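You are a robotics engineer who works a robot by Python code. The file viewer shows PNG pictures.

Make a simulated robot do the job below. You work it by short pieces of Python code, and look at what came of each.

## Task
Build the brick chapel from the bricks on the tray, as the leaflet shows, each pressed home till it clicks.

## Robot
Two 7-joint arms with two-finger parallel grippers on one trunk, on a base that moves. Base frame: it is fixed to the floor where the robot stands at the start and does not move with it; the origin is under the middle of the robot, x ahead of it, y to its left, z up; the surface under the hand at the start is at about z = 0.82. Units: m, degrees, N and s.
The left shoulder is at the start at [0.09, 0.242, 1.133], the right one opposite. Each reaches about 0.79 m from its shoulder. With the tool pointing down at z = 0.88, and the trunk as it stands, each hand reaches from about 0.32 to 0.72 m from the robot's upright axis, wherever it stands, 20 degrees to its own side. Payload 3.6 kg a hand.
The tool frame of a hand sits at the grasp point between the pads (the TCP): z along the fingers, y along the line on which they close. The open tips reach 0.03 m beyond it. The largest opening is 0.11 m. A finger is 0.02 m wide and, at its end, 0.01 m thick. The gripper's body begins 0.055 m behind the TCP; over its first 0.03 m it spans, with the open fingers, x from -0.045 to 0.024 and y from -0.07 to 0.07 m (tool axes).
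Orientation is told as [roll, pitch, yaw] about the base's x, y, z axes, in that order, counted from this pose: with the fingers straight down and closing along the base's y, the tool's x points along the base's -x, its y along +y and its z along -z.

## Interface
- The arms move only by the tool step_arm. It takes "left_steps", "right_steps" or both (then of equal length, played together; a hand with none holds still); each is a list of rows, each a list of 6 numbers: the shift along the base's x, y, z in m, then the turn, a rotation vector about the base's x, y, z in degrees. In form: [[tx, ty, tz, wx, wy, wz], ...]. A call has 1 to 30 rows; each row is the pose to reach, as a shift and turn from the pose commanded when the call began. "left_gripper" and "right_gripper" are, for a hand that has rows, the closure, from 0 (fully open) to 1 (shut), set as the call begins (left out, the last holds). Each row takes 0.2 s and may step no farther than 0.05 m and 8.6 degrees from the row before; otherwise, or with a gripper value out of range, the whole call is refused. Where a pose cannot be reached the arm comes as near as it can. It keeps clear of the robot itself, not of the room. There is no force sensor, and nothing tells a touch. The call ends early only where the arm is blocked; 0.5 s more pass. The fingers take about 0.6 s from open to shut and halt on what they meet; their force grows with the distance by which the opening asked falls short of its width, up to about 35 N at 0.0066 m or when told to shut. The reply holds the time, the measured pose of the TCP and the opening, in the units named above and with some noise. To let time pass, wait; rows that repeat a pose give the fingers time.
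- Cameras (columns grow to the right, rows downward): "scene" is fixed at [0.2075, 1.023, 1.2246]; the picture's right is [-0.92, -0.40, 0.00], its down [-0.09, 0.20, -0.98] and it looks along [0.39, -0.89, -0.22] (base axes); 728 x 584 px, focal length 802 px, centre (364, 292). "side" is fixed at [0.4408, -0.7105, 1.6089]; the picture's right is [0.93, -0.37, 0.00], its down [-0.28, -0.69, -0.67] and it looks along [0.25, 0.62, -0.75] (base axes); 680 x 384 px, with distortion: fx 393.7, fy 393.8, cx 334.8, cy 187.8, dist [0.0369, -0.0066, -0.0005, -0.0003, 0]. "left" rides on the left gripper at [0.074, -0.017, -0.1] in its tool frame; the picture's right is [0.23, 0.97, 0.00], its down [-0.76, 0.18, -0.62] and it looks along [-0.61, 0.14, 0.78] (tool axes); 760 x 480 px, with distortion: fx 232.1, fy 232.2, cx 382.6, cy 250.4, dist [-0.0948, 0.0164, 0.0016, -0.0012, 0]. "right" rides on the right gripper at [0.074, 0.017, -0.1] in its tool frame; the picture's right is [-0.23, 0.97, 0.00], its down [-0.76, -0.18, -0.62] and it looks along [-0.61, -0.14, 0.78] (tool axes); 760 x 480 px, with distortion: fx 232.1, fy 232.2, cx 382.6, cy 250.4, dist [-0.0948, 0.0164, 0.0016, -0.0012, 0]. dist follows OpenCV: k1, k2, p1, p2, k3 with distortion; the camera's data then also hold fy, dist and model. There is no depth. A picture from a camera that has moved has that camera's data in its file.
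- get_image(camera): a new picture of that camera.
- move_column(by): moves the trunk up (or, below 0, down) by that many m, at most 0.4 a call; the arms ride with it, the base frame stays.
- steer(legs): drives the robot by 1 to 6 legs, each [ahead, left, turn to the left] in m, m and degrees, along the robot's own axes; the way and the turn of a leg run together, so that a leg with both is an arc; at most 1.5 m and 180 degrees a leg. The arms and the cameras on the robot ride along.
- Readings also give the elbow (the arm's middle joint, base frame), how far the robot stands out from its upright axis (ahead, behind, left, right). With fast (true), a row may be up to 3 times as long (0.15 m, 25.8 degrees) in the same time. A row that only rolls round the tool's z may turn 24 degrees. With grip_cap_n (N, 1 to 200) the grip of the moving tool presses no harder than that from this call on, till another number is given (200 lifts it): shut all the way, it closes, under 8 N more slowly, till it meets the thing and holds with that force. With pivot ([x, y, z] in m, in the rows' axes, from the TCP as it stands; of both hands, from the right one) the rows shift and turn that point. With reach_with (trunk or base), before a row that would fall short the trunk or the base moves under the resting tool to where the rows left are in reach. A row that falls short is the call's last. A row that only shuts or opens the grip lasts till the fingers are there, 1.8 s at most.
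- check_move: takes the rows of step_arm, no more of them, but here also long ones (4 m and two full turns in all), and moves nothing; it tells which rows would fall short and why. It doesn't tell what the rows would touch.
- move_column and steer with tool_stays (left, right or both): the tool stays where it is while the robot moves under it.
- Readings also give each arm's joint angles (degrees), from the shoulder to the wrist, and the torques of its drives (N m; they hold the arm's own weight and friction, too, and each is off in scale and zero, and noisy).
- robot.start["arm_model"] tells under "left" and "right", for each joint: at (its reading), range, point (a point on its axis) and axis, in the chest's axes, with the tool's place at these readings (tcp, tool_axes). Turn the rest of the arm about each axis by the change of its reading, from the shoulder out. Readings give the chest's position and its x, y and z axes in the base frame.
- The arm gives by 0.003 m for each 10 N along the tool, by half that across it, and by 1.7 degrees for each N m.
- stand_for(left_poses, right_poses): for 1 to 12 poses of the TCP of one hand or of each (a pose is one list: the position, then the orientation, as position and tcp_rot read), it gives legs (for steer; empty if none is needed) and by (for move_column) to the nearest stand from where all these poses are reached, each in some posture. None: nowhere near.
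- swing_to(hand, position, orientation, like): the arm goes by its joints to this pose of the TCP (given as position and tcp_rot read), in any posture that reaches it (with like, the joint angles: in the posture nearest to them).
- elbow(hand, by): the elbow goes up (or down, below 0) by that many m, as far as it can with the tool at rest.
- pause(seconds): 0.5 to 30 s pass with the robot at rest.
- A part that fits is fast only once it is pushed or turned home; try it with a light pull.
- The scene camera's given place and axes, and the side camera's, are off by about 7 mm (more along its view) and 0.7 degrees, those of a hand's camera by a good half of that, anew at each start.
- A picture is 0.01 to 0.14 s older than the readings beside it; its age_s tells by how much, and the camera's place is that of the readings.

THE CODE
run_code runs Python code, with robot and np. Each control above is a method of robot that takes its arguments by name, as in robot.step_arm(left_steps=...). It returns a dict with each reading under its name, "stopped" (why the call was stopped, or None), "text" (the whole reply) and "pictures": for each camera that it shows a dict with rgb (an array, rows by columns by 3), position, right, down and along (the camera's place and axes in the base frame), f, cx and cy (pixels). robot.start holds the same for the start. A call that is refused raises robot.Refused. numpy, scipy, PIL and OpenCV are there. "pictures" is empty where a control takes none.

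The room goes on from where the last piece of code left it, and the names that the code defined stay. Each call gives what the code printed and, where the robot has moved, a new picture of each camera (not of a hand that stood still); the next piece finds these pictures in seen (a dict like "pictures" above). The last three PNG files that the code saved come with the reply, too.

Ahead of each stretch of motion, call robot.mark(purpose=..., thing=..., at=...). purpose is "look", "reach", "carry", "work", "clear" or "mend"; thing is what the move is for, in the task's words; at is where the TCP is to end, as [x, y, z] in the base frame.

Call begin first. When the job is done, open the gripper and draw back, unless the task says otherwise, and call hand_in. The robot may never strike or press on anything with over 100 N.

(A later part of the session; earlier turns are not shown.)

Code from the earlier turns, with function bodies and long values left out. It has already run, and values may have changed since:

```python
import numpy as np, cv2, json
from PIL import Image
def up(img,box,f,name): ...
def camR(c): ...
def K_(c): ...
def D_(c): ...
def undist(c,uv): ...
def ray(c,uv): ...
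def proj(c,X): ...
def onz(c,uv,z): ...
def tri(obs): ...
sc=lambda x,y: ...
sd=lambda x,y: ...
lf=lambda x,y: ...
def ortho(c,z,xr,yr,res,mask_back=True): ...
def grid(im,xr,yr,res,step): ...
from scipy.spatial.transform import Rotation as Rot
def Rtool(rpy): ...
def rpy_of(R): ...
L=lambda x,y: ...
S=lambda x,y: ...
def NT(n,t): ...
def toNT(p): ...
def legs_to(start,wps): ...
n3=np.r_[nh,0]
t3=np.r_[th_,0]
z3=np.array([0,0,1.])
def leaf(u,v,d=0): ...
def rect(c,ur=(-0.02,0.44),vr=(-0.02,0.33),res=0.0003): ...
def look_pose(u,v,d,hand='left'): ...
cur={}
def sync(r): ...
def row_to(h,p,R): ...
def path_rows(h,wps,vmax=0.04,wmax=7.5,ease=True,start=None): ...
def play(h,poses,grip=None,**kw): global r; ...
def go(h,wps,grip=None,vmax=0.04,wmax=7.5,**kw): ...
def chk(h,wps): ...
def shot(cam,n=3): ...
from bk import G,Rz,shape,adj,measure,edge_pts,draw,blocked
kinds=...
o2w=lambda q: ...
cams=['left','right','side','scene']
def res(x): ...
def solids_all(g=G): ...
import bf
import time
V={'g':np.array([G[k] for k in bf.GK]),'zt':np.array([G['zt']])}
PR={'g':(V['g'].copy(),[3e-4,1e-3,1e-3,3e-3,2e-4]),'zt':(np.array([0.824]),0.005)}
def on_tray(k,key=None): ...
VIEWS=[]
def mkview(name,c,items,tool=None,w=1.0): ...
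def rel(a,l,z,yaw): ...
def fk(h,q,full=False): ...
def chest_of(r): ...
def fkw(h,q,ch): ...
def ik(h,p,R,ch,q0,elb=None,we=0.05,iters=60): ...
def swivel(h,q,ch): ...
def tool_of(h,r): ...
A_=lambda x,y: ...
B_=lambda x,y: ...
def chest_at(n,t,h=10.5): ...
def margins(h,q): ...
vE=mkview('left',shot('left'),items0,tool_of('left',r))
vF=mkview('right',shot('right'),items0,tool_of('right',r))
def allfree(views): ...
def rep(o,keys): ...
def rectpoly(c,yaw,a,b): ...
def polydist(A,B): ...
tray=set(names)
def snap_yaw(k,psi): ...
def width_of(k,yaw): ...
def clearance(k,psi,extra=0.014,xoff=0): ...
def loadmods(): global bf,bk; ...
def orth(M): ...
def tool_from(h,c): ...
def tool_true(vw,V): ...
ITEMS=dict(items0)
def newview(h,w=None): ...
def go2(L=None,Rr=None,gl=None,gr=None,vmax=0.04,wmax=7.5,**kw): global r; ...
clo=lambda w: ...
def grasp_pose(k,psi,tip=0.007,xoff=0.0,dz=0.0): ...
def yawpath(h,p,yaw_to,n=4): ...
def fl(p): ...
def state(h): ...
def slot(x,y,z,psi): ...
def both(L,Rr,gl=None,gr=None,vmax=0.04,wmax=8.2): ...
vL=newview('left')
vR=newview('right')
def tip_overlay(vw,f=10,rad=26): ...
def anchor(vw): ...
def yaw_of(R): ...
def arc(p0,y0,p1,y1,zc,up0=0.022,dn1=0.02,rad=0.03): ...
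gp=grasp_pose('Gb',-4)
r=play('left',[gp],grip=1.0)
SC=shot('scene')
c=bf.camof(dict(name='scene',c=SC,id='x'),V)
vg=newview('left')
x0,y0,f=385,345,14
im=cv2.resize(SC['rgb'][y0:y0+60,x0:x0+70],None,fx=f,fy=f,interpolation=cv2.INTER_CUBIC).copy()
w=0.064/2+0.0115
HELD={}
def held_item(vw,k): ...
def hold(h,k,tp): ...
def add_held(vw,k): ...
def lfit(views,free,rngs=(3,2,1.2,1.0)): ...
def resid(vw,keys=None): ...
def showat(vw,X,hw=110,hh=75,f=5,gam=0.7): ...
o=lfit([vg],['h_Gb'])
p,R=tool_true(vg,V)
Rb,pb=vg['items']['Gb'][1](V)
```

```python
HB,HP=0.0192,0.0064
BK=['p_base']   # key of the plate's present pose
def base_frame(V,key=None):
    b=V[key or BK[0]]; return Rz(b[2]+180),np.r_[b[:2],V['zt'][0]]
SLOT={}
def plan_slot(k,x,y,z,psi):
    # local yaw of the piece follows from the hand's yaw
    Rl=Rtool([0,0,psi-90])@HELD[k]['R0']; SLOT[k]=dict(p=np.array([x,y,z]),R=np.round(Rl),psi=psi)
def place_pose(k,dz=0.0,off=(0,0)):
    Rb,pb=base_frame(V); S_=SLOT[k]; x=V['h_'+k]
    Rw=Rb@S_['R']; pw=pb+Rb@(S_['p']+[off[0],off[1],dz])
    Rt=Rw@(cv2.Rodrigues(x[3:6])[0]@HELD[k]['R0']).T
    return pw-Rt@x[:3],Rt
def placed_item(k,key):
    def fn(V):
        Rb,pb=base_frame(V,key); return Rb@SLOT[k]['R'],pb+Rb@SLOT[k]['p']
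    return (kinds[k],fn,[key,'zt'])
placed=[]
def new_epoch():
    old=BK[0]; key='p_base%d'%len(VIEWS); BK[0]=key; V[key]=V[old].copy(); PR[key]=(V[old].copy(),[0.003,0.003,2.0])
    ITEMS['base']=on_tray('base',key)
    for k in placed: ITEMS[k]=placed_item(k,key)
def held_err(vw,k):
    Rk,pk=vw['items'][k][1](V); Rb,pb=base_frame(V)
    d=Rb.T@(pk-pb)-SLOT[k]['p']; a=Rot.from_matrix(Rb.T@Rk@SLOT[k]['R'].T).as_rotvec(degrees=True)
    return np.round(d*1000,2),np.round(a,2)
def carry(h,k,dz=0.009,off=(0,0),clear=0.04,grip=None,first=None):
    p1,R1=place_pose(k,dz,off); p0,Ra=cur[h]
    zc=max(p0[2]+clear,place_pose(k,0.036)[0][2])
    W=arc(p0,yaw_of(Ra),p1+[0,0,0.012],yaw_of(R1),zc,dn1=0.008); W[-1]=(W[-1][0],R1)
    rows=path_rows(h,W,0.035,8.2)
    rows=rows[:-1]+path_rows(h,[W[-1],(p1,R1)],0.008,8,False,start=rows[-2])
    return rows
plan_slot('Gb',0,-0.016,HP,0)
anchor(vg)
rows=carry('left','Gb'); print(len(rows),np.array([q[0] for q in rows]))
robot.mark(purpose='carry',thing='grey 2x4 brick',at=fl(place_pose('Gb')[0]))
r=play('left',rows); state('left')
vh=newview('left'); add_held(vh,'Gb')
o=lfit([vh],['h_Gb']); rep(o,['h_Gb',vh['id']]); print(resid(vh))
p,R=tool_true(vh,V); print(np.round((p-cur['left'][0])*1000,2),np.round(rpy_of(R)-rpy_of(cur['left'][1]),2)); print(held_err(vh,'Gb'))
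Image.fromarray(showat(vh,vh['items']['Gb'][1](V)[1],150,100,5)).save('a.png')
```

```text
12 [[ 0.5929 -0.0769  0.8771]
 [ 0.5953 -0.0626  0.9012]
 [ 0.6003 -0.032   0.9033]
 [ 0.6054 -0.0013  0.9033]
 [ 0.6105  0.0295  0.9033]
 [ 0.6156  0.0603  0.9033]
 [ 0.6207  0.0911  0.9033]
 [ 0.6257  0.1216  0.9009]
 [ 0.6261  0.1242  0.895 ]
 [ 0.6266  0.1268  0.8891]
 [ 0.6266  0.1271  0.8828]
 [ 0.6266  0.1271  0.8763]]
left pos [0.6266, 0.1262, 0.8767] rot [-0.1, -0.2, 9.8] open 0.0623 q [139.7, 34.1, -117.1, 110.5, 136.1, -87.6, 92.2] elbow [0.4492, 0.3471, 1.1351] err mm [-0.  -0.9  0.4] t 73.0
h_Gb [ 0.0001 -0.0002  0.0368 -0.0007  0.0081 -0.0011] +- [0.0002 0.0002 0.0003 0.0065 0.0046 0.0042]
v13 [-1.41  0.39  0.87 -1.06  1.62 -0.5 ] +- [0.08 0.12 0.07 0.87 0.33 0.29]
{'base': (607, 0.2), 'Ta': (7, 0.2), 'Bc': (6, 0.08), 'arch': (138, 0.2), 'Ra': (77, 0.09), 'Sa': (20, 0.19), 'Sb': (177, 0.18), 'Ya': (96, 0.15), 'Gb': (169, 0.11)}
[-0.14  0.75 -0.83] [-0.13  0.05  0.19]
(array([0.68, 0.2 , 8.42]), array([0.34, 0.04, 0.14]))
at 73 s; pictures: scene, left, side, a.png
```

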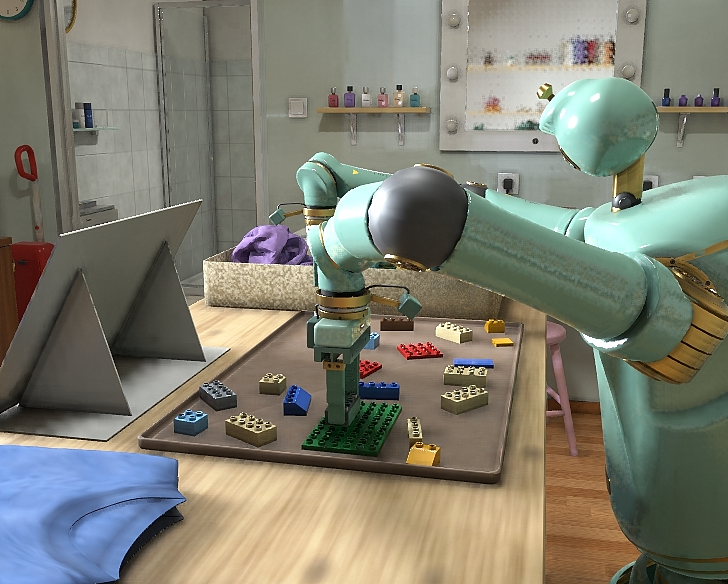

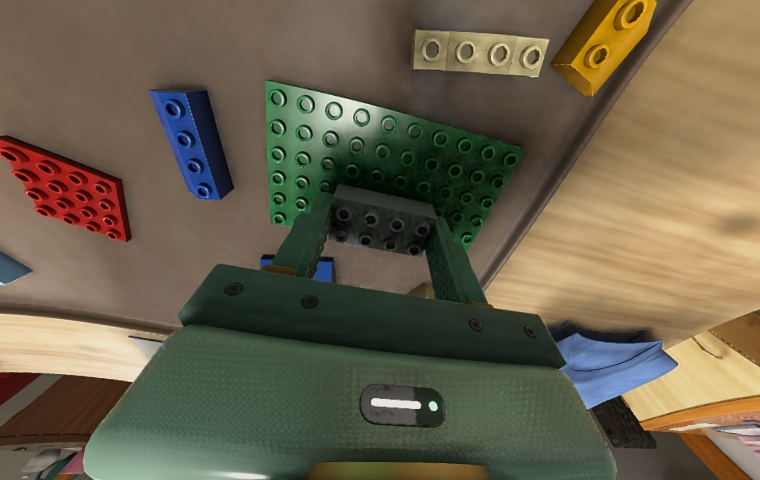

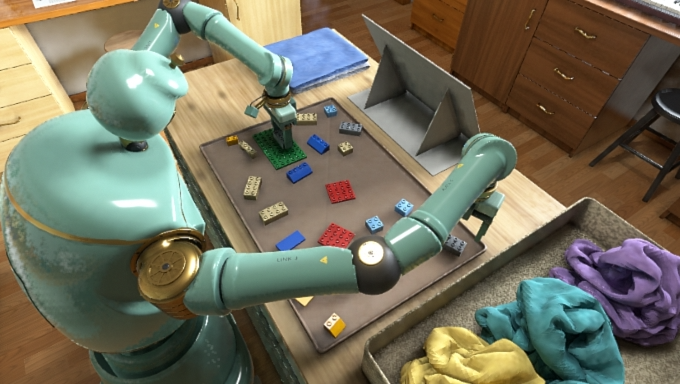

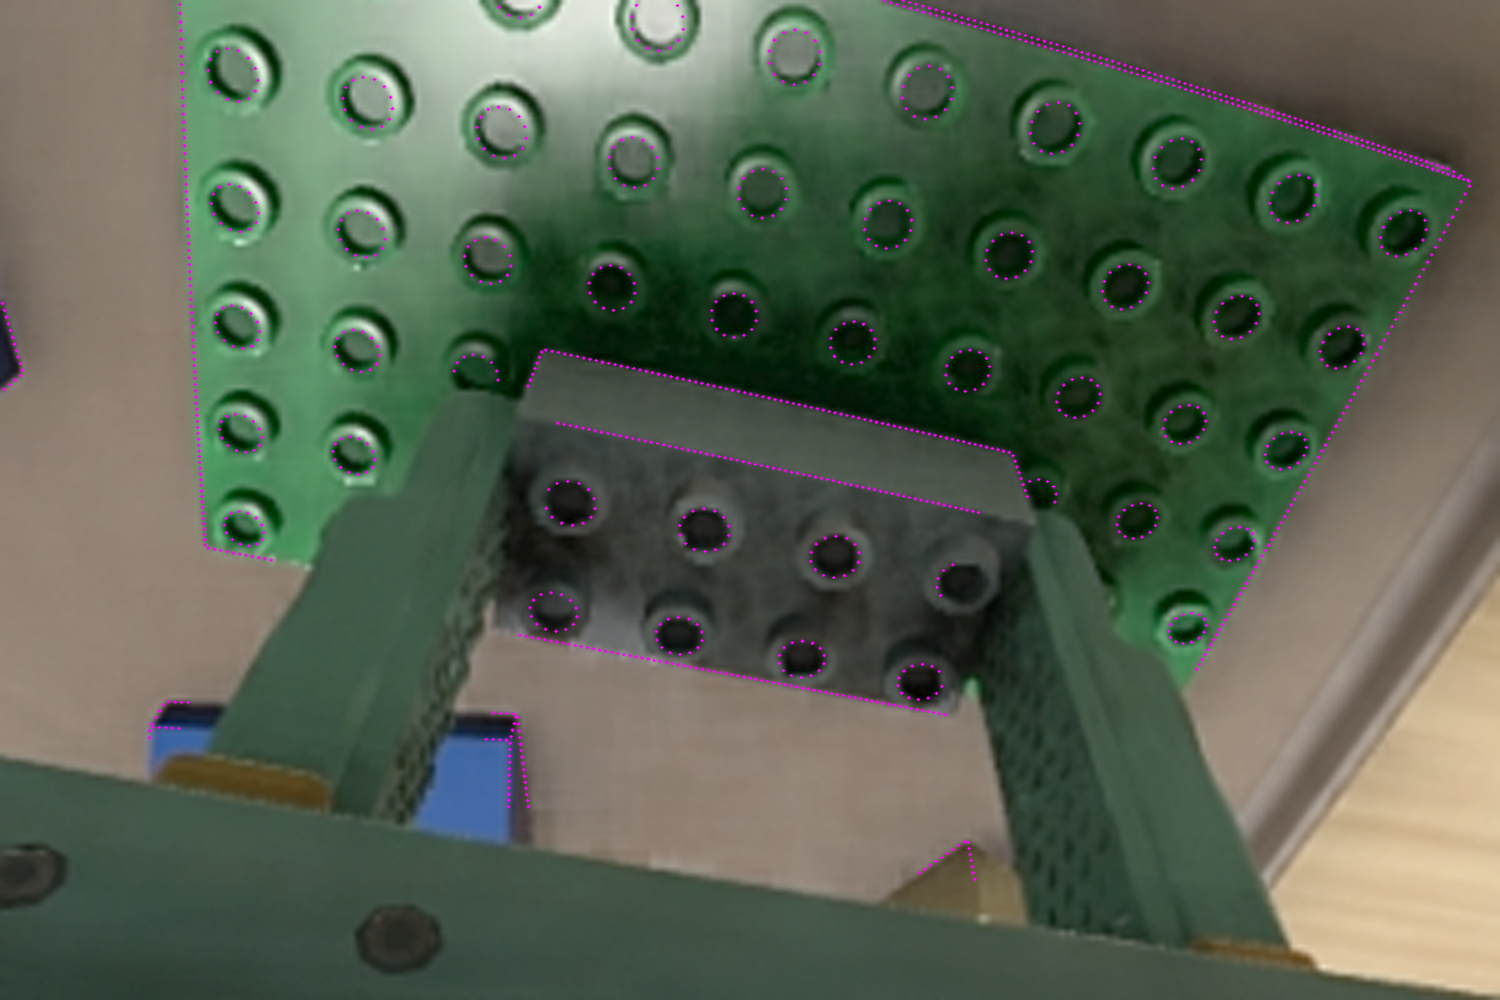

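```python
def gfit(rngs=(1.2,1.0),nmax=40):
    vs=VIEWS if len(VIEWS)<=nmax else VIEWS[:4]+VIEWS[10:12]+VIEWS[-(nmax-6):]
    keys=['g','zt']+['cam_'+c for c in cams]+['int_'+c for c in cams]
    for vw in vs:
        if vw['id'] in V: keys.append(vw['id'])
        for it in vw['items'].values(): keys+=it[2]
    return bf.fit(vs,V,list(dict.fromkeys(keys)),PR,rngs)
t0=time.time(); o=gfit(); print(o['n'],o['mad'],time.time()-t0); rep(o,['g','zt','cam_left','p_base','h_Gb']); print(held_err(vh,'Gb'))
cur['left']=tool_true(vh,V)
def force(h,r,r0):
    _,_,pts,axs=fk(h,r[h+'_joint angles'],True); P_=fk(h,r[h+'_joint angles'])[0]; ch=chest_of(r)
    J=np.vstack([np.cross(axs,P_-pts).T,axs.T]); dt=np.array(r[h+'_joint torques'])-r0[h+'_joint torques']
    sd=np.array([.4,.4,.3,.2,.06,.06,.05]); F=np.linalg.lstsq(J.T/sd[:,None],-dt/sd,rcond=None)[0]
    return np.round(ch[1]@F[:3],1),np.round(ch[1]@F[3:],2)
r0=r
robot.mark(purpose='work',thing='grey 2x4 brick',at=fl(place_pose('Gb')[0]))
r=play('left',[place_pose('Gb',0.006),place_pose('Gb',0.003),place_pose('Gb',0.0)]); state('left'); print(force('left',r,r0))
new_epoch()
v1=newview('left'); add_held(v1,'Gb')
o=lfit([v1],['h_Gb',BK[0]]); rep(o,['h_Gb',BK[0]]); print(held_err(v1,'Gb'))
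p,R=tool_true(v1,V); print(np.round((p-cur['left'][0])*1000,2),np.round(rpy_of(R)-rpy_of(cur['left'][1]),2))
```

```text
8817 0.18682348254137407 4.611694097518921
g [16.   18.84  5.92  6.82  0.47  4.18  2.96] +- [0.01 0.05 0.05 0.09 0.03 0.07 0.02]
zt [823.66] +- [0.89]
cam_left [ 0.66 -1.15 -6.65 -0.03 -0.05 -5.44] +- [0.44 0.68 0.76 1.24 0.97 1.14]
p_base [  0.6106   0.1241 -80.1946] +- [0.0005 0.0004 0.0722]
h_Gb [ 0.0002 -0.0006  0.0369 -0.0009  0.0076 -0.0026] +- [0.0005 0.0004 0.0008 0.006  0.0041 0.004 ]
(array([0.72, 0.16, 8.49]), array([0.3 , 0.02, 0.16]))
left pos [0.6276, 0.1254, 0.8709] rot [-0.2, -0.7, 9.7] open 0.0623 q [138.9, 33.9, -117.1, 110.6, 134.5, -86.7, 92.4] elbow [0.4526, 0.3472, 1.1358] err mm [ 1.5 -2.   4. ] t 73.8
(array([-2.8,  4. ,  9.8]), array([-0.44, -0.63,  0.05]))
h_Gb [ 0.0002 -0.0006  0.0369 -0.0014  0.0083 -0.0024] +- [0.0002 0.0002 0.0003 0.0066 0.0049 0.0043]
p_base14 [  0.6106   0.1241 -80.2206] +- [0.     0.0001 0.038 ]
(array([-0.36, -1.11,  3.84]), array([-0.34, -0.05,  0.13]))
[ 0.92 -0.29  3.89] [ 0.03 -0.38  0.12]
at 74 s; pictures: scene, left, side
```

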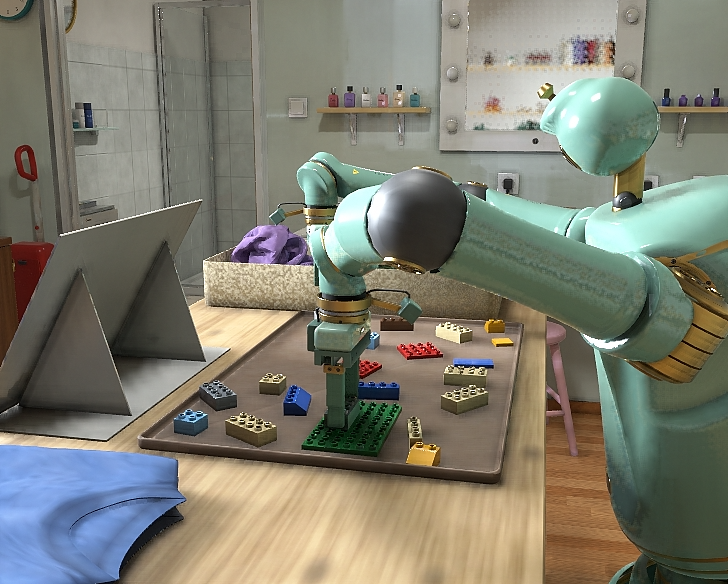

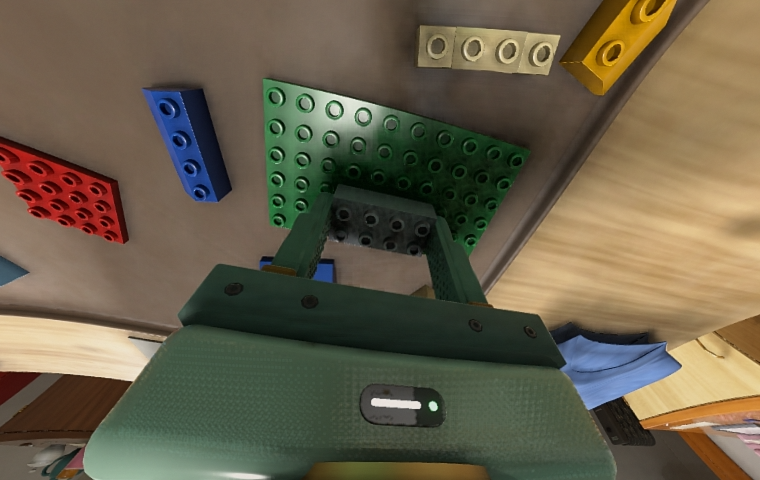

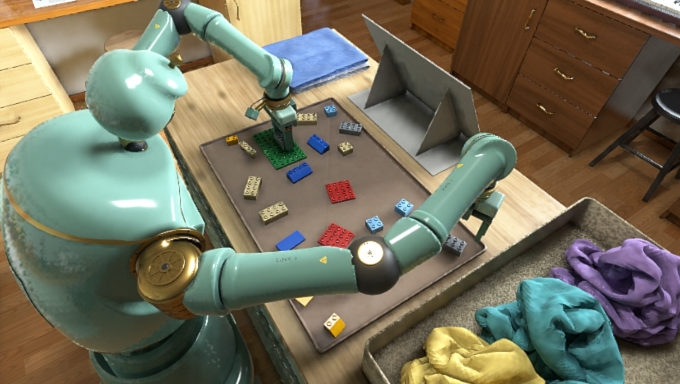

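```python
def look(h,k,verbose=True):
    new_epoch(); v=newview(h); add_held(v,k)
    o=lfit([v],['h_'+k,BK[0]]); e=held_err(v,k); p,R=tool_true(v,V)
    if verbose: print('held err',e,'| true-cmd',np.round((p-cur[h][0])*1000,2),np.round(rpy_of(R)-rpy_of(cur[h][1]),2),'| hand',np.round(V['h_'+k][:3]*1000,1),np.round(np.degrees(V['h_'+k][3:]),1),'| base',V[BK[0]],'mad',round(o['mad'],2))
    return v,e
def nudge(h,d):
    Rb,_=base_frame(V); return (cur[h][0]+Rb@np.array(d)/1000,cur[h][1])
r=play('left',[nudge('left',[0.2,0.7,3.0])]); state('left'); print(force('left',r,r0))
v,e=look('left','Gb')
```

```text
left pos [0.625, 0.1251, 0.8693] rot [-0.1, -0.7, 9.7] open 0.0623 q [139.1, 34.1, -117.2, 111.1, 134.4, -86.7, 92.7] elbow [0.4526, 0.3472, 1.1358] err mm [-0.4 -2.4 -0.6] t 74.4
(array([-2.1,  1.5,  1.8]), array([-0.46, -0.77, -0.03]))
held err (array([ 0.1 , -0.15,  2.89]), array([-0.23, -0.11, -0.01])) | true-cmd [ 0.65 -0.29 -0.05] [ 0.06 -0.29  0.11] | hand [ 0.2 -0.6 36.9] [-0.1  0.5 -0.1] | base [  0.6106   0.1238 -80.1005] mad 0.23
at 74 s; pictures: scene, side
```

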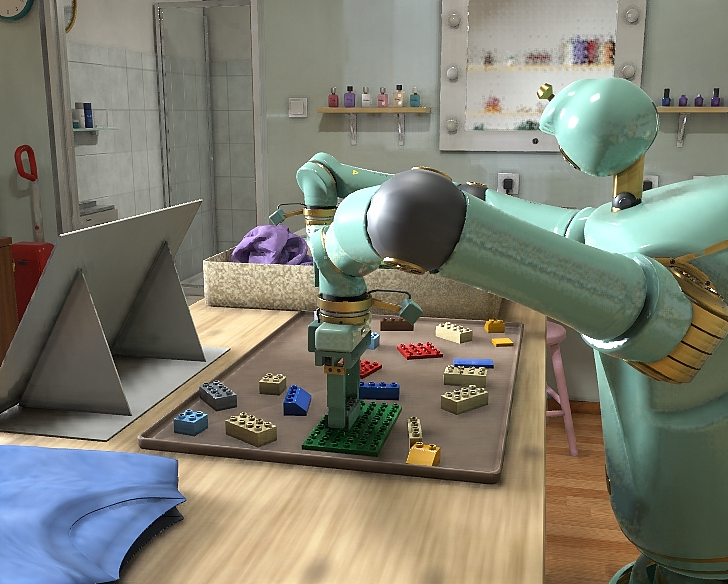

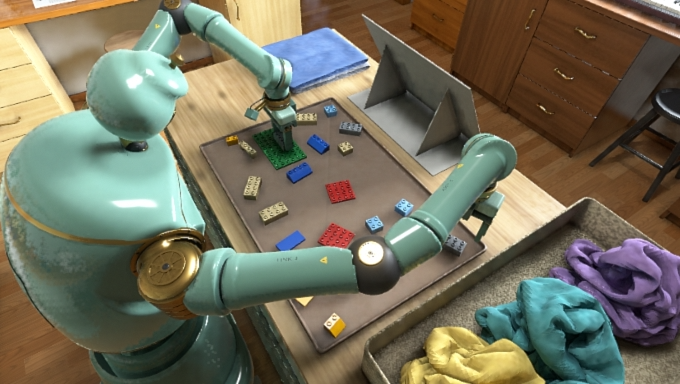

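```python
r=play('left',[nudge('left',[0,0,-4]),nudge('left',[0,0,-8])]); state('left'); print(force('left',r,r0))
v,e=look('left','Gb')
```

```text
left pos [0.626, 0.1255, 0.8696] rot [-0.1, -1.0, 9.8] open 0.0623 q [138.8, 34.2, -117.2, 111.2, 133.7, -86.3, 92.7] elbow [0.4484, 0.3457, 1.1333] err mm [ 0.6 -2.   7.7] t 74.9
(array([ 3.5,  1.7, 14.9]), array([-0.2 ,  0.39, -0.02]))
held err (array([ 0.04, -0.14,  2.5 ]), array([-0.7 ,  0.02,  0.02])) | true-cmd [ 0.41 -0.3   7.5 ] [ 0.02 -0.72  0.1 ] | hand [ 0.2 -0.7 36.9] [-0.   0.5 -0.2] | base [  0.6106   0.1238 -80.0951] mad 0.24
at 75 s; pictures: scene, side
```

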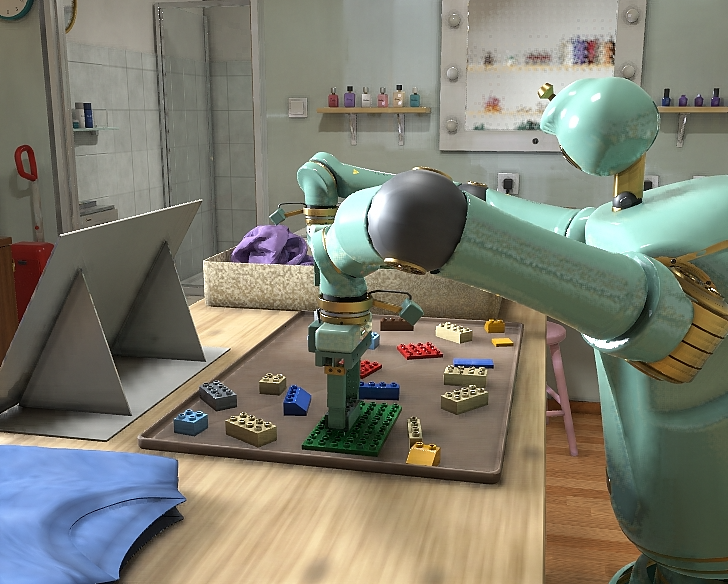

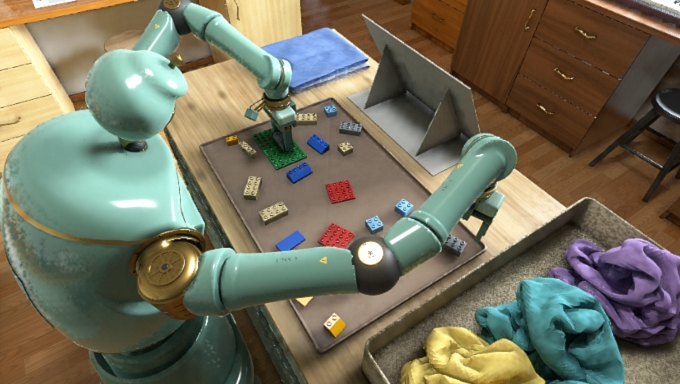

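```python
def nudge(h,d,a=(0,0,0)):
    Rb,_=base_frame(V); return (cur[h][0]+Rb@np.array(d)/1000,Rot.from_rotvec(Rb@np.array(a,float),degrees=True).as_matrix()@cur[h][1])
r=play('left',[nudge('left',[0,0,-2.5],(0.25,0,0)),nudge('left',[0,0,-5],(0.5,0,0))]); state('left'); print(force('left',r,r0))
v,e=look('left','Gb')
```

```text
left pos [0.6257, 0.1258, 0.8667] rot [0.0, -0.2, 9.8] open 0.0623 q [138.2, 33.9, -117.3, 110.3, 134.4, -86.6, 92.1] elbow [0.4497, 0.3432, 1.133] err mm [ 0.3 -1.7  9.8] t 75.6
(array([ 2.3,  1.6, 19.7]), array([-0.05,  0.93, -0.  ]))
held err (array([-0.01,  0.13,  0.61]), array([-0.29, -0.14, -0.14])) | true-cmd [ 0.97 -0.25  9.53] [ 0.05 -0.31  0.11] | hand [ 0.5 -0.7 35.8] [-0.1 -0.  -0. ] | base [  0.6106   0.1238 -80.0946] mad 0.26
at 76 s; pictures: scene, side
```

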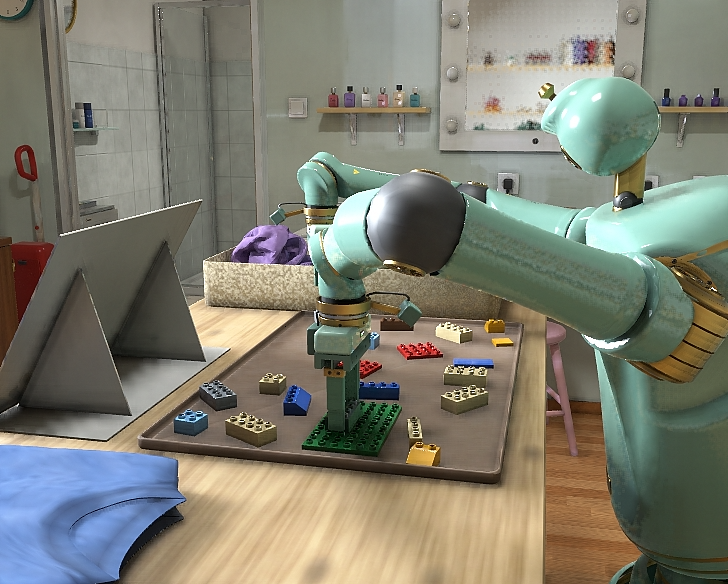

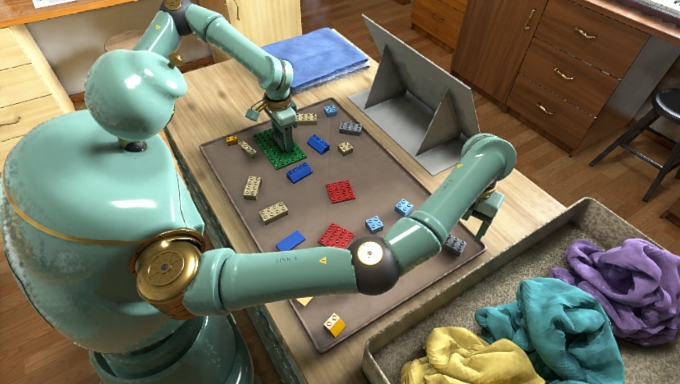

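```python
hv=HELD['Gb']['views']
for vw in hv:
    V['h_Gb']=PR['h_Gb'][0].copy(); sv=PR['h_Gb']; PR['h_Gb']=(sv[0],[0.003,0.001,0.003]+[np.radians(1)]*3)
    o=lfit([vw],['h_Gb'],(2,1.5,1.2,1.0,1.0)); PR['h_Gb']=sv
    print(np.round(V['h_Gb'][:3]*1000,2),np.round(np.degrees(V['h_Gb'][3:]),2),held_err(vw,'Gb'),resid(vw,['Gb','base']))
def raw(vw,box,f=6,gam=0.6):
    x0,y0,x1,y1=box; return cv2.resize((255*(vw['c']['rgb'][y0:y1,x0:x1]/255)**gam).astype('uint8'),None,fx=f,fy=f,interpolation=cv2.INTER_CUBIC)
Image.fromarray(np.vstack([np.hstack([raw(hv[-2],(315,165,445,265)),raw(hv[-1],(315,165,445,265))]),showat(hv[-1],hv[-1]['items']['Gb'][1](V)[1],130,55,6)])).save('a.png')
SC=shot('scene'); up(SC['rgb'],(300,385,410,455),12,'b.png')
```

```text
[ 0.05 -0.64 37.08] [ 0.06  0.29 -0.2 ] (array([-194.86,   68.09,   -5.75]), array([ 0.08, -0.06, -3.72])) {'base': (126, 0.07), 'Gb': (163, 0.2)}
[ 0.23 -0.61 36.84] [-0.15  0.61 -0.18] (array([0.99, 0.15, 8.53]), array([ 0.47, -0.08,  0.09])) {'base': (604, 0.21), 'Gb': (167, 0.1)}
[ 0.2  -0.59 36.93] [-0.18  0.67 -0.19] (array([-0.13, -1.16,  3.85]), array([-0.16, -0.16,  0.06])) {'base': (611, 0.22), 'Gb': (170, 0.12)}
[ 0.2  -0.59 36.95] [-0.25  0.69 -0.19] (array([ 0.14, -0.13,  2.88]), array([-0.04, -0.25,  0.05])) {'base': (598, 0.21), 'Gb': (165, 0.11)}
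[ 0.23 -0.66 36.86] [-0.05  0.64 -0.19] (array([ 0.07, -0.12,  2.54]), array([-0.52, -0.02,  0.04])) {'base': (593, 0.21), 'Gb': (167, 0.13)}
[ 0.61 -0.72 35.49] [-0.23 -0.11 -0.04] (array([-0.02,  0.27,  0.93]), array([-0.36, -0.23, -0.1 ])) {'base': (631, 0.23), 'Gb': (168, 0.25)}
at 76 s; pictures: a.png, b.png
```

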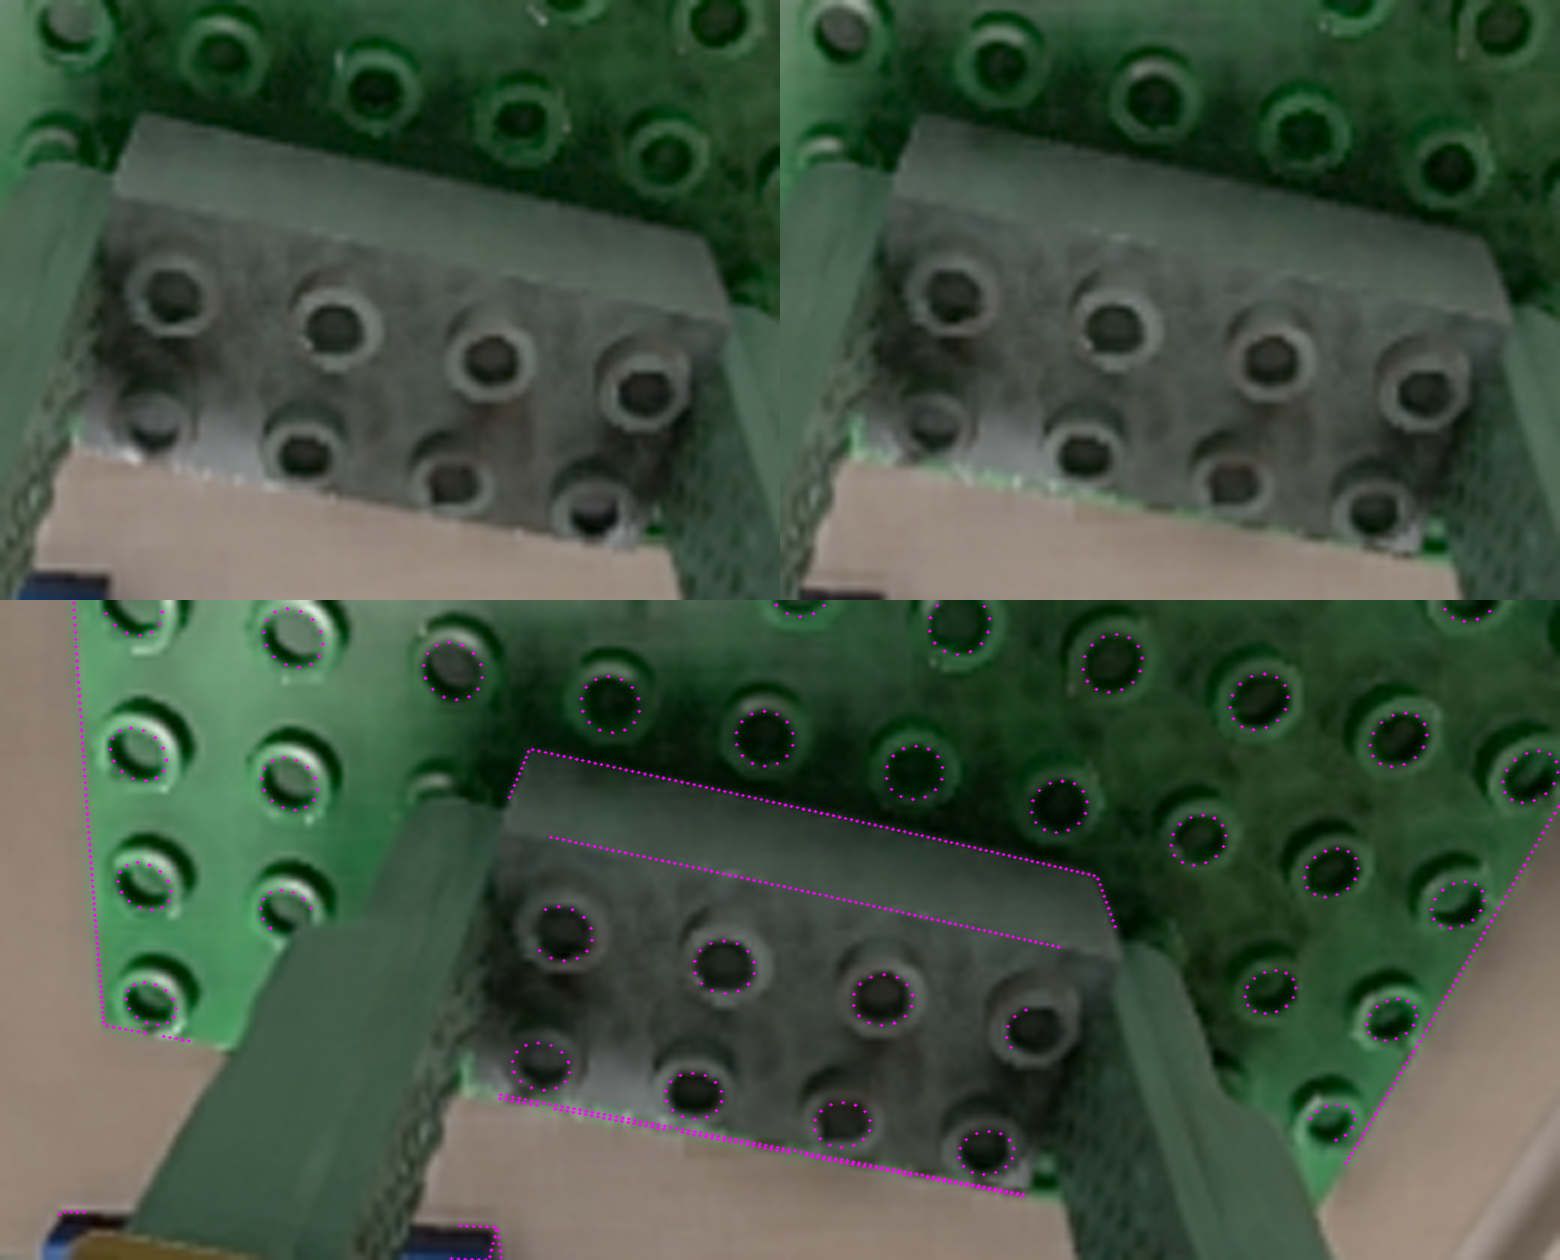

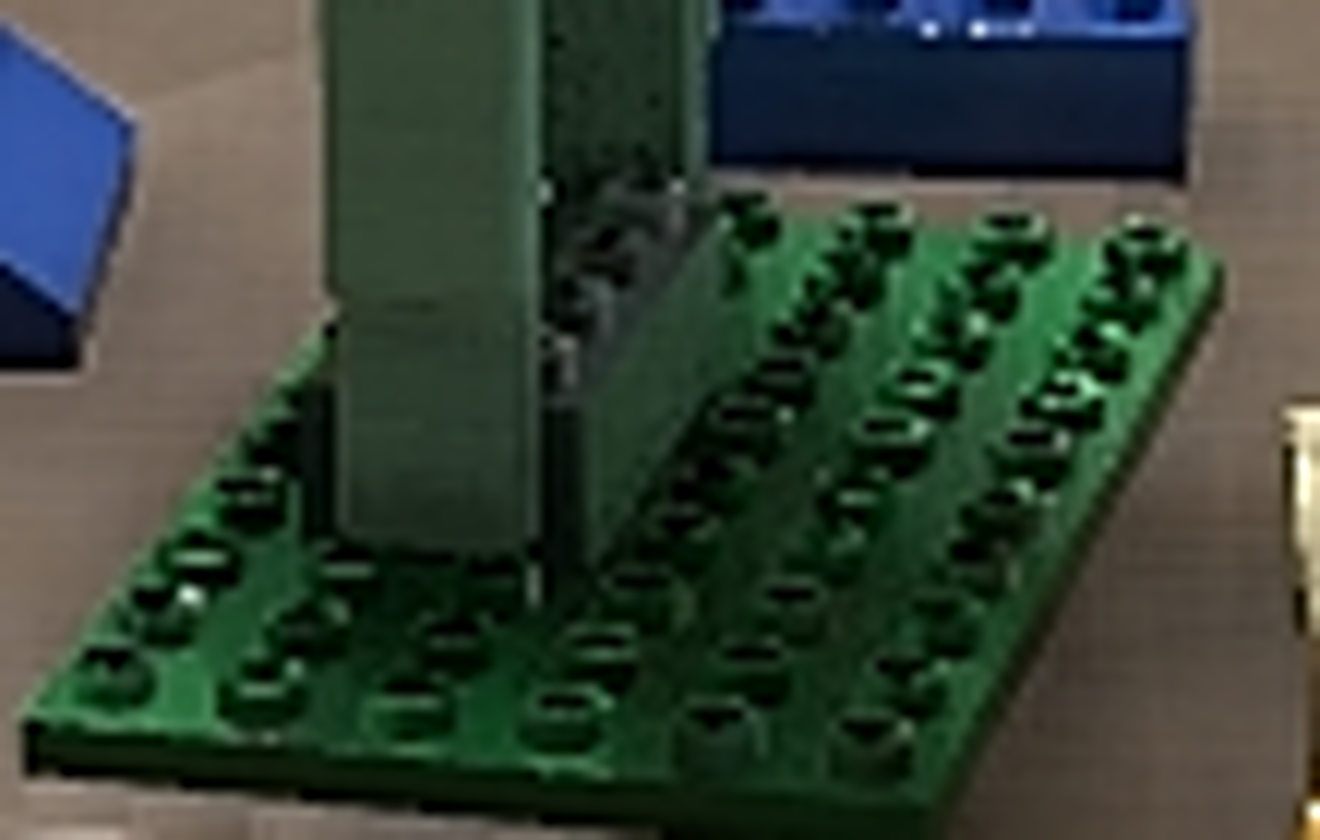

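```python
for vw in hv[2:]: vw['use']=[k for k in vw['items'] if k!='Gb']
V['h_Gb']=PR['h_Gb'][0].copy(); lfit(hv[:2],['h_Gb']); print(held_err(hv[-1],'Gb'))
HP=0.0059; SLOT['Gb']['p'][2]=HP
def unload_pose(h,vw): 
    p,R=tool_true(vw,V); return (np.r_[cur[h][0][:2],p[2]-0.0005],R)
r=play('left',[unload_pose('left',hv[-1])]); state('left'); print(force('left',r,r0))
def done(k):
    placed.append(k); new_epoch()
done('Gb')
def to_hover(h,k,psi,w_now,dz=0.04,extra=0.014,tip=0.007,xoff=0.0,zc=None):
    gp=grasp_pose(k,psi,tip,xoff,dz); p0,Ra=cur[h]
    zc=max(zc or 0,p0[2]+0.04,gp[0][2])
    return [cur[h]]+path_rows(h,arc(p0,yaw_of(Ra),gp[0],yaw_of(gp[1]),zc,dn1=0.0),0.04,8.2),gp
rows,gp=to_hover('left','Ga',45,0.064)
print(chk('left',[rows[3],gp,grasp_pose('Ga',45)]))
robot.mark(purpose='reach',thing='grey 2x4 brick',at=fl(grasp_pose('Ga',45)[0]))
r=play('left',rows,grip=clo(0.078)); state('left')
va=newview('left'); o=lfit([va],['p_Ga',BK[0]]); print(o['mad'],resid(va)); rep(o,['p_Ga',BK[0],va['id']])
Image.fromarray(bf.show(va,V,(150,0,760,330),2.4)).save('a.png')
```

```text
(array([ 0.07, -0.17, -0.48]), array([ 0.19, -0.05,  0.01]))
left pos [0.6265, 0.1267, 0.8669] rot [0.0, -0.2, 9.7] open 0.0623 q [138.6, 34.2, -117.3, 110.9, 134.5, -86.7, 92.3] elbow [0.4478, 0.3498, 1.1334] err mm [ 1.1 -0.8  0.9] t 76.2
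(array([-3.5,  0.4,  1.6]), array([-0.49, -1.05,  0.01]))
every row is in reach
left pos [0.8308, 0.112, 0.9004] rot [0.1, 0.2, 55.2] open 0.0785 q [120.7, -3.2, -105.5, 23.9, 147.4, -115.0, 108.8] elbow [0.5443, 0.1623, 1.0659] err mm [ 0.6  0.3 -0.3] t 78.7
0.2528994660759267 {'base': (138, 0.17), 'Ga': (193, 0.12), 'Ta': (87, 0.16), 'Ba': (19, 0.07), 'T22': (100, 0.37), 'Sa': (185, 0.13), 'Gb': (87, 0.42)}
p_Ga [  0.83     0.1118 -34.7744] +- [0.0001 0.0001 0.1992]
p_base18 [  0.6096   0.1247 -80.0341] +- [0.0001 0.0001 0.0844]
v18 [ 0.59  1.59  0.84 -0.37 -0.45  0.6 ] +- [0.15 0.23 0.14 1.04 0.81 0.82]
at 79 s; pictures: scene, left, side, a.png
```

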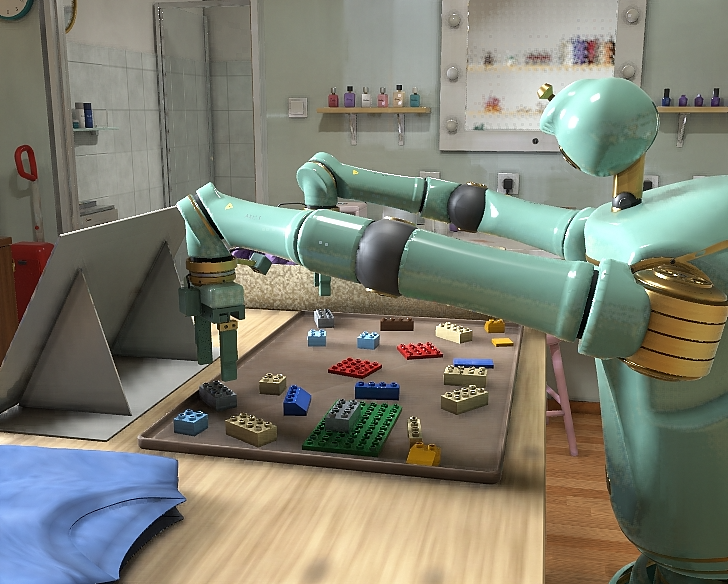

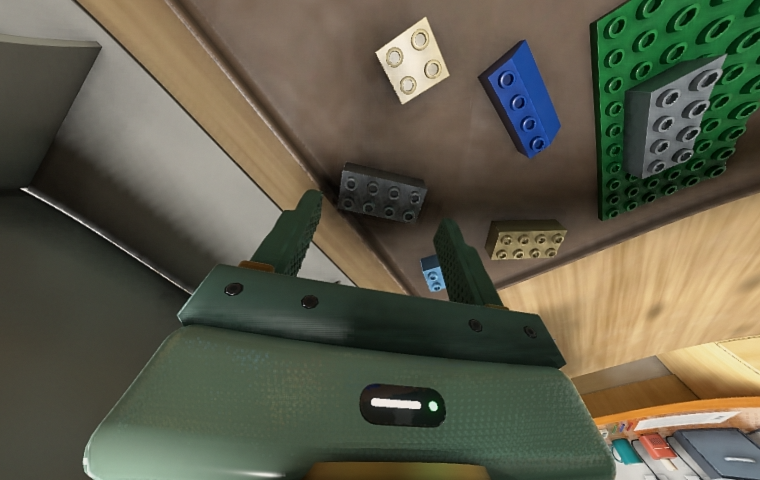

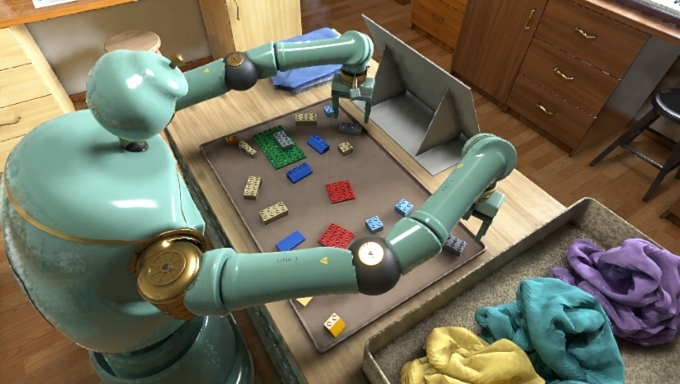

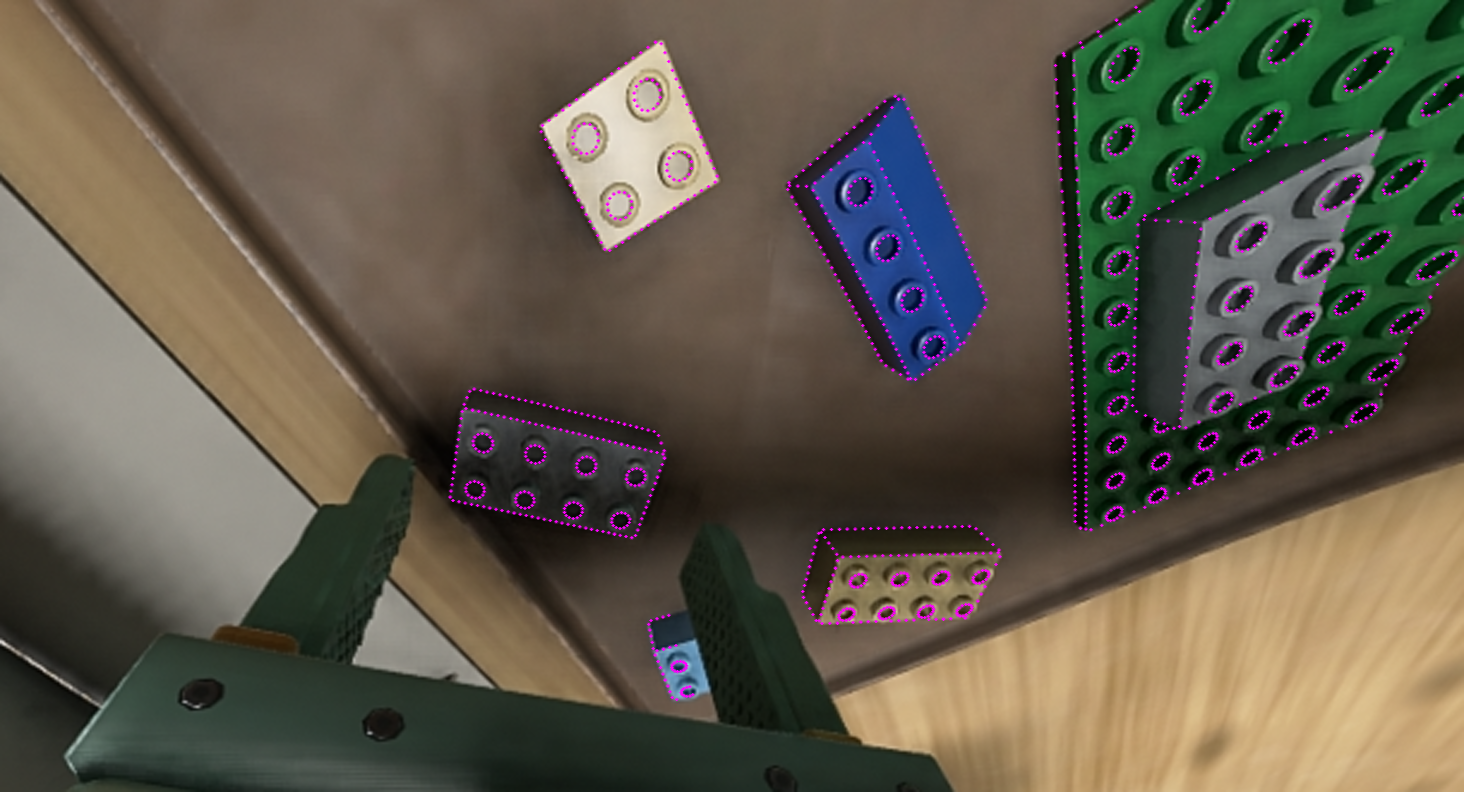

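```python
o=gfit(); print(o['n'],o['mad']); rep(o,['g','zt','cam_left','cam_right','p_Ga',BK[0]])
def ortho_nt(vw,z,nr,tr,res=0.0002,gam=0.6):
    c=bf.camof(vw,V); ns=np.arange(nr[1],nr[0],-res); ts=np.arange(tr[1],tr[0],-res); N_,T_=np.meshgrid(ns,ts,indexing='ij')
    uv=proj(c,N_.reshape(-1,1)*n3+T_.reshape(-1,1)*t3+z*z3)
    im=cv2.remap((255*(c['rgb']/255)**gam).astype('uint8'),uv[:,0].reshape(N_.shape).astype('f'),uv[:,1].reshape(N_.shape).astype('f'),cv2.INTER_CUBIC).copy()
    for n in np.arange(np.ceil(nr[0]*100)/100,nr[1],0.01):
        y=int((nr[1]-n)/res); cv2.line(im,(0,y),(25,y),(255,255,0),1); cv2.putText(im,'%.2f'%n,(27,y+4),0,0.4,(255,255,0),1)
    return im
ims=[]
for z in (0.8237,0.833):
    ims.append(np.hstack([ortho_nt(va,z,(0.82,0.92),(-0.14,-0.02)),ortho_nt(vR,z,(0.82,0.92),(-0.50,-0.44)),ortho_nt(VIEWS[0],z,(0.82,0.92),(-0.06,0.04))]))
Image.fromarray(np.vstack(ims)).save('a.png'); print(toNT(V['p_Ga'][:2]))
```

```text
14104 0.20487711687856944
g [16.   18.84  5.96  6.76  0.49  4.13  2.96] +- [0.01 0.04 0.04 0.05 0.02 0.04 0.01]
zt [823.72] +- [0.87]
cam_left [ 0.57 -0.53 -5.98  0.46 -0.31 -4.06] +- [0.35 0.61 0.72 1.04 0.75 0.86]
cam_right [ 2.26 -3.58  3.36 -3.49 -3.63  6.52] +- [0.53 0.71 0.82 1.61 1.13 1.05]
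p_Ga [  0.8305   0.1112 -34.8635] +- [0.0004 0.0004 0.1998]
p_base18 [  0.6104   0.1244 -80.1449] +- [0.0004 0.0004 0.1138]
[ 0.8369 -0.0421]
at 79 s; pictures: a.png
```

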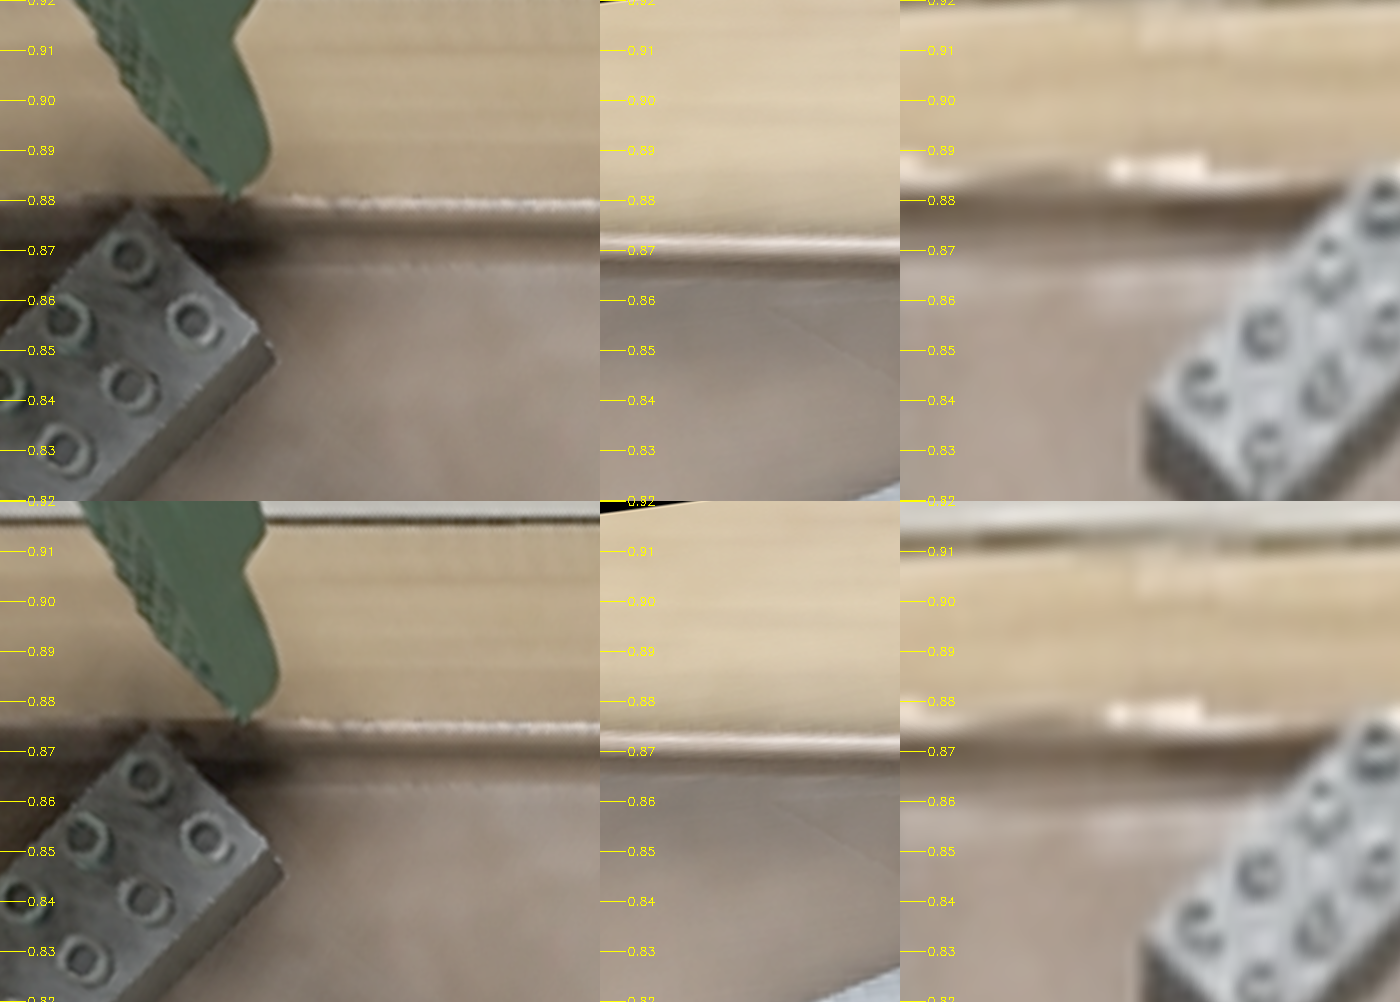

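```python
def descend(h,k,psi,vw,tip=0.007,xoff=0.0,thing='',grip=None):
    global r
    cur[h]=tool_true(vw,V); gp=grasp_pose(k,psi,tip,xoff)
    robot.mark(purpose='reach',thing=thing,at=fl(gp[0]))
    hgt=cur[h][0][2]-gp[0][2]
    r=go(h,[(gp[0]+[0,0,min(0.024,hgt*0.65)],gp[1]),gp],vmax=0.02,grip=grip)
    v=newview(h); o=lfit([v],['p_'+k] if False else [])
    p,R=tool_true(v,V); print('at grasp: true-cmd',np.round((p-cur[h][0])*1000,2),np.round(rpy_of(R)-rpy_of(cur[h][1]),2),'mad',round(o['mad'],2),resid(v,[k]))
    return v
def take(h,k,v):
    hold(h,k,tool_true(v,V)); PR['h_'+k]=(V['h_'+k].copy(),[0.0008,0.0007,0.0003]+[np.radians(0.5)]*3); cur[h]=tool_true(v,V)
def look(h,k,fit_h=False,verbose=True):
    new_epoch(); v=newview(h); add_held(v,k)
    if fit_h: o=lfit([v],['h_'+k,BK[0]])
    else:
        v['use']=[j for j in v['items'] if j!=k]; o=lfit([v],[BK[0]])
    e=held_err(v,k); p,R=tool_true(v,V)
    if verbose: print('held err',*e,'| true-cmd',np.round((p-cur[h][0])*1000,2),np.round(rpy_of(R)-rpy_of(cur[h][1]),2),'| hand',np.round(V['h_'+k][:3]*1000,1),np.round(np.degrees(V['h_'+k][3:]),1),'| base',V[BK[0]],'mad',round(o['mad'],2),'open',r[h+'_opening'])
    return v,e
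def bring(h,k,off,thing,dz=0.009):
    global r
    rows=[cur[h]]+carry(h,k,dz,off)
    c=chk(h,rows[1::2][:28]+[place_pose(k,-0.01)])
    if 'short' in c: print(c); raise SystemExit
    robot.mark(purpose='carry',thing=thing,at=fl(place_pose(k)[0]))
    r=play(h,rows,grip=1.0); state(h)
    v,e=look(h,k,True); print(resid(v,[k,'base']+placed))
    Image.fromarray(showat(v,v['items'][k][1](V)[1],150,100,4)).save('a.png')
    return v
vg=descend('left','Ga',45,va,tip=0.013,thing='grey 2x4 brick')
take('left','Ga',vg); plan_slot('Ga',0,0.016,HP,0)
vh=bring('left','Ga',(0,0.003),'grey 2x4 brick')
```

```text
at grasp: true-cmd [ 0.9  -1.21 -1.24] [ 0.04 -0.02 -0.01] mad 0.22 {'Ga': (211, 0.12)}
left pos [0.5904, 0.121, 0.8808] rot [0.1, -0.4, 10.1] open 0.0622 q [123.6, 40.5, -94.8, 118.7, 135.5, -107.7, 111.4] elbow [0.4491, 0.3713, 1.0734] err mm [-0.8 -0.1  0.4] t 83.1
held err [-0.65  3.33  9.56] [ 0.02 -0.07  0.29] | true-cmd [-0.83 -0.36  0.22] [ 0.06 -0.23  0.21] | hand [-0.8 -0.6 41.4] [-0.   0.2 -0.1] | base [  0.6104   0.1243 -80.164 ] mad 0.19 open 0.0622
{'base': (396, 0.12), 'Gb': (101, 0.31), 'Ga': (175, 0.16)}
at 83 s; pictures: scene, left, side, a.png
```

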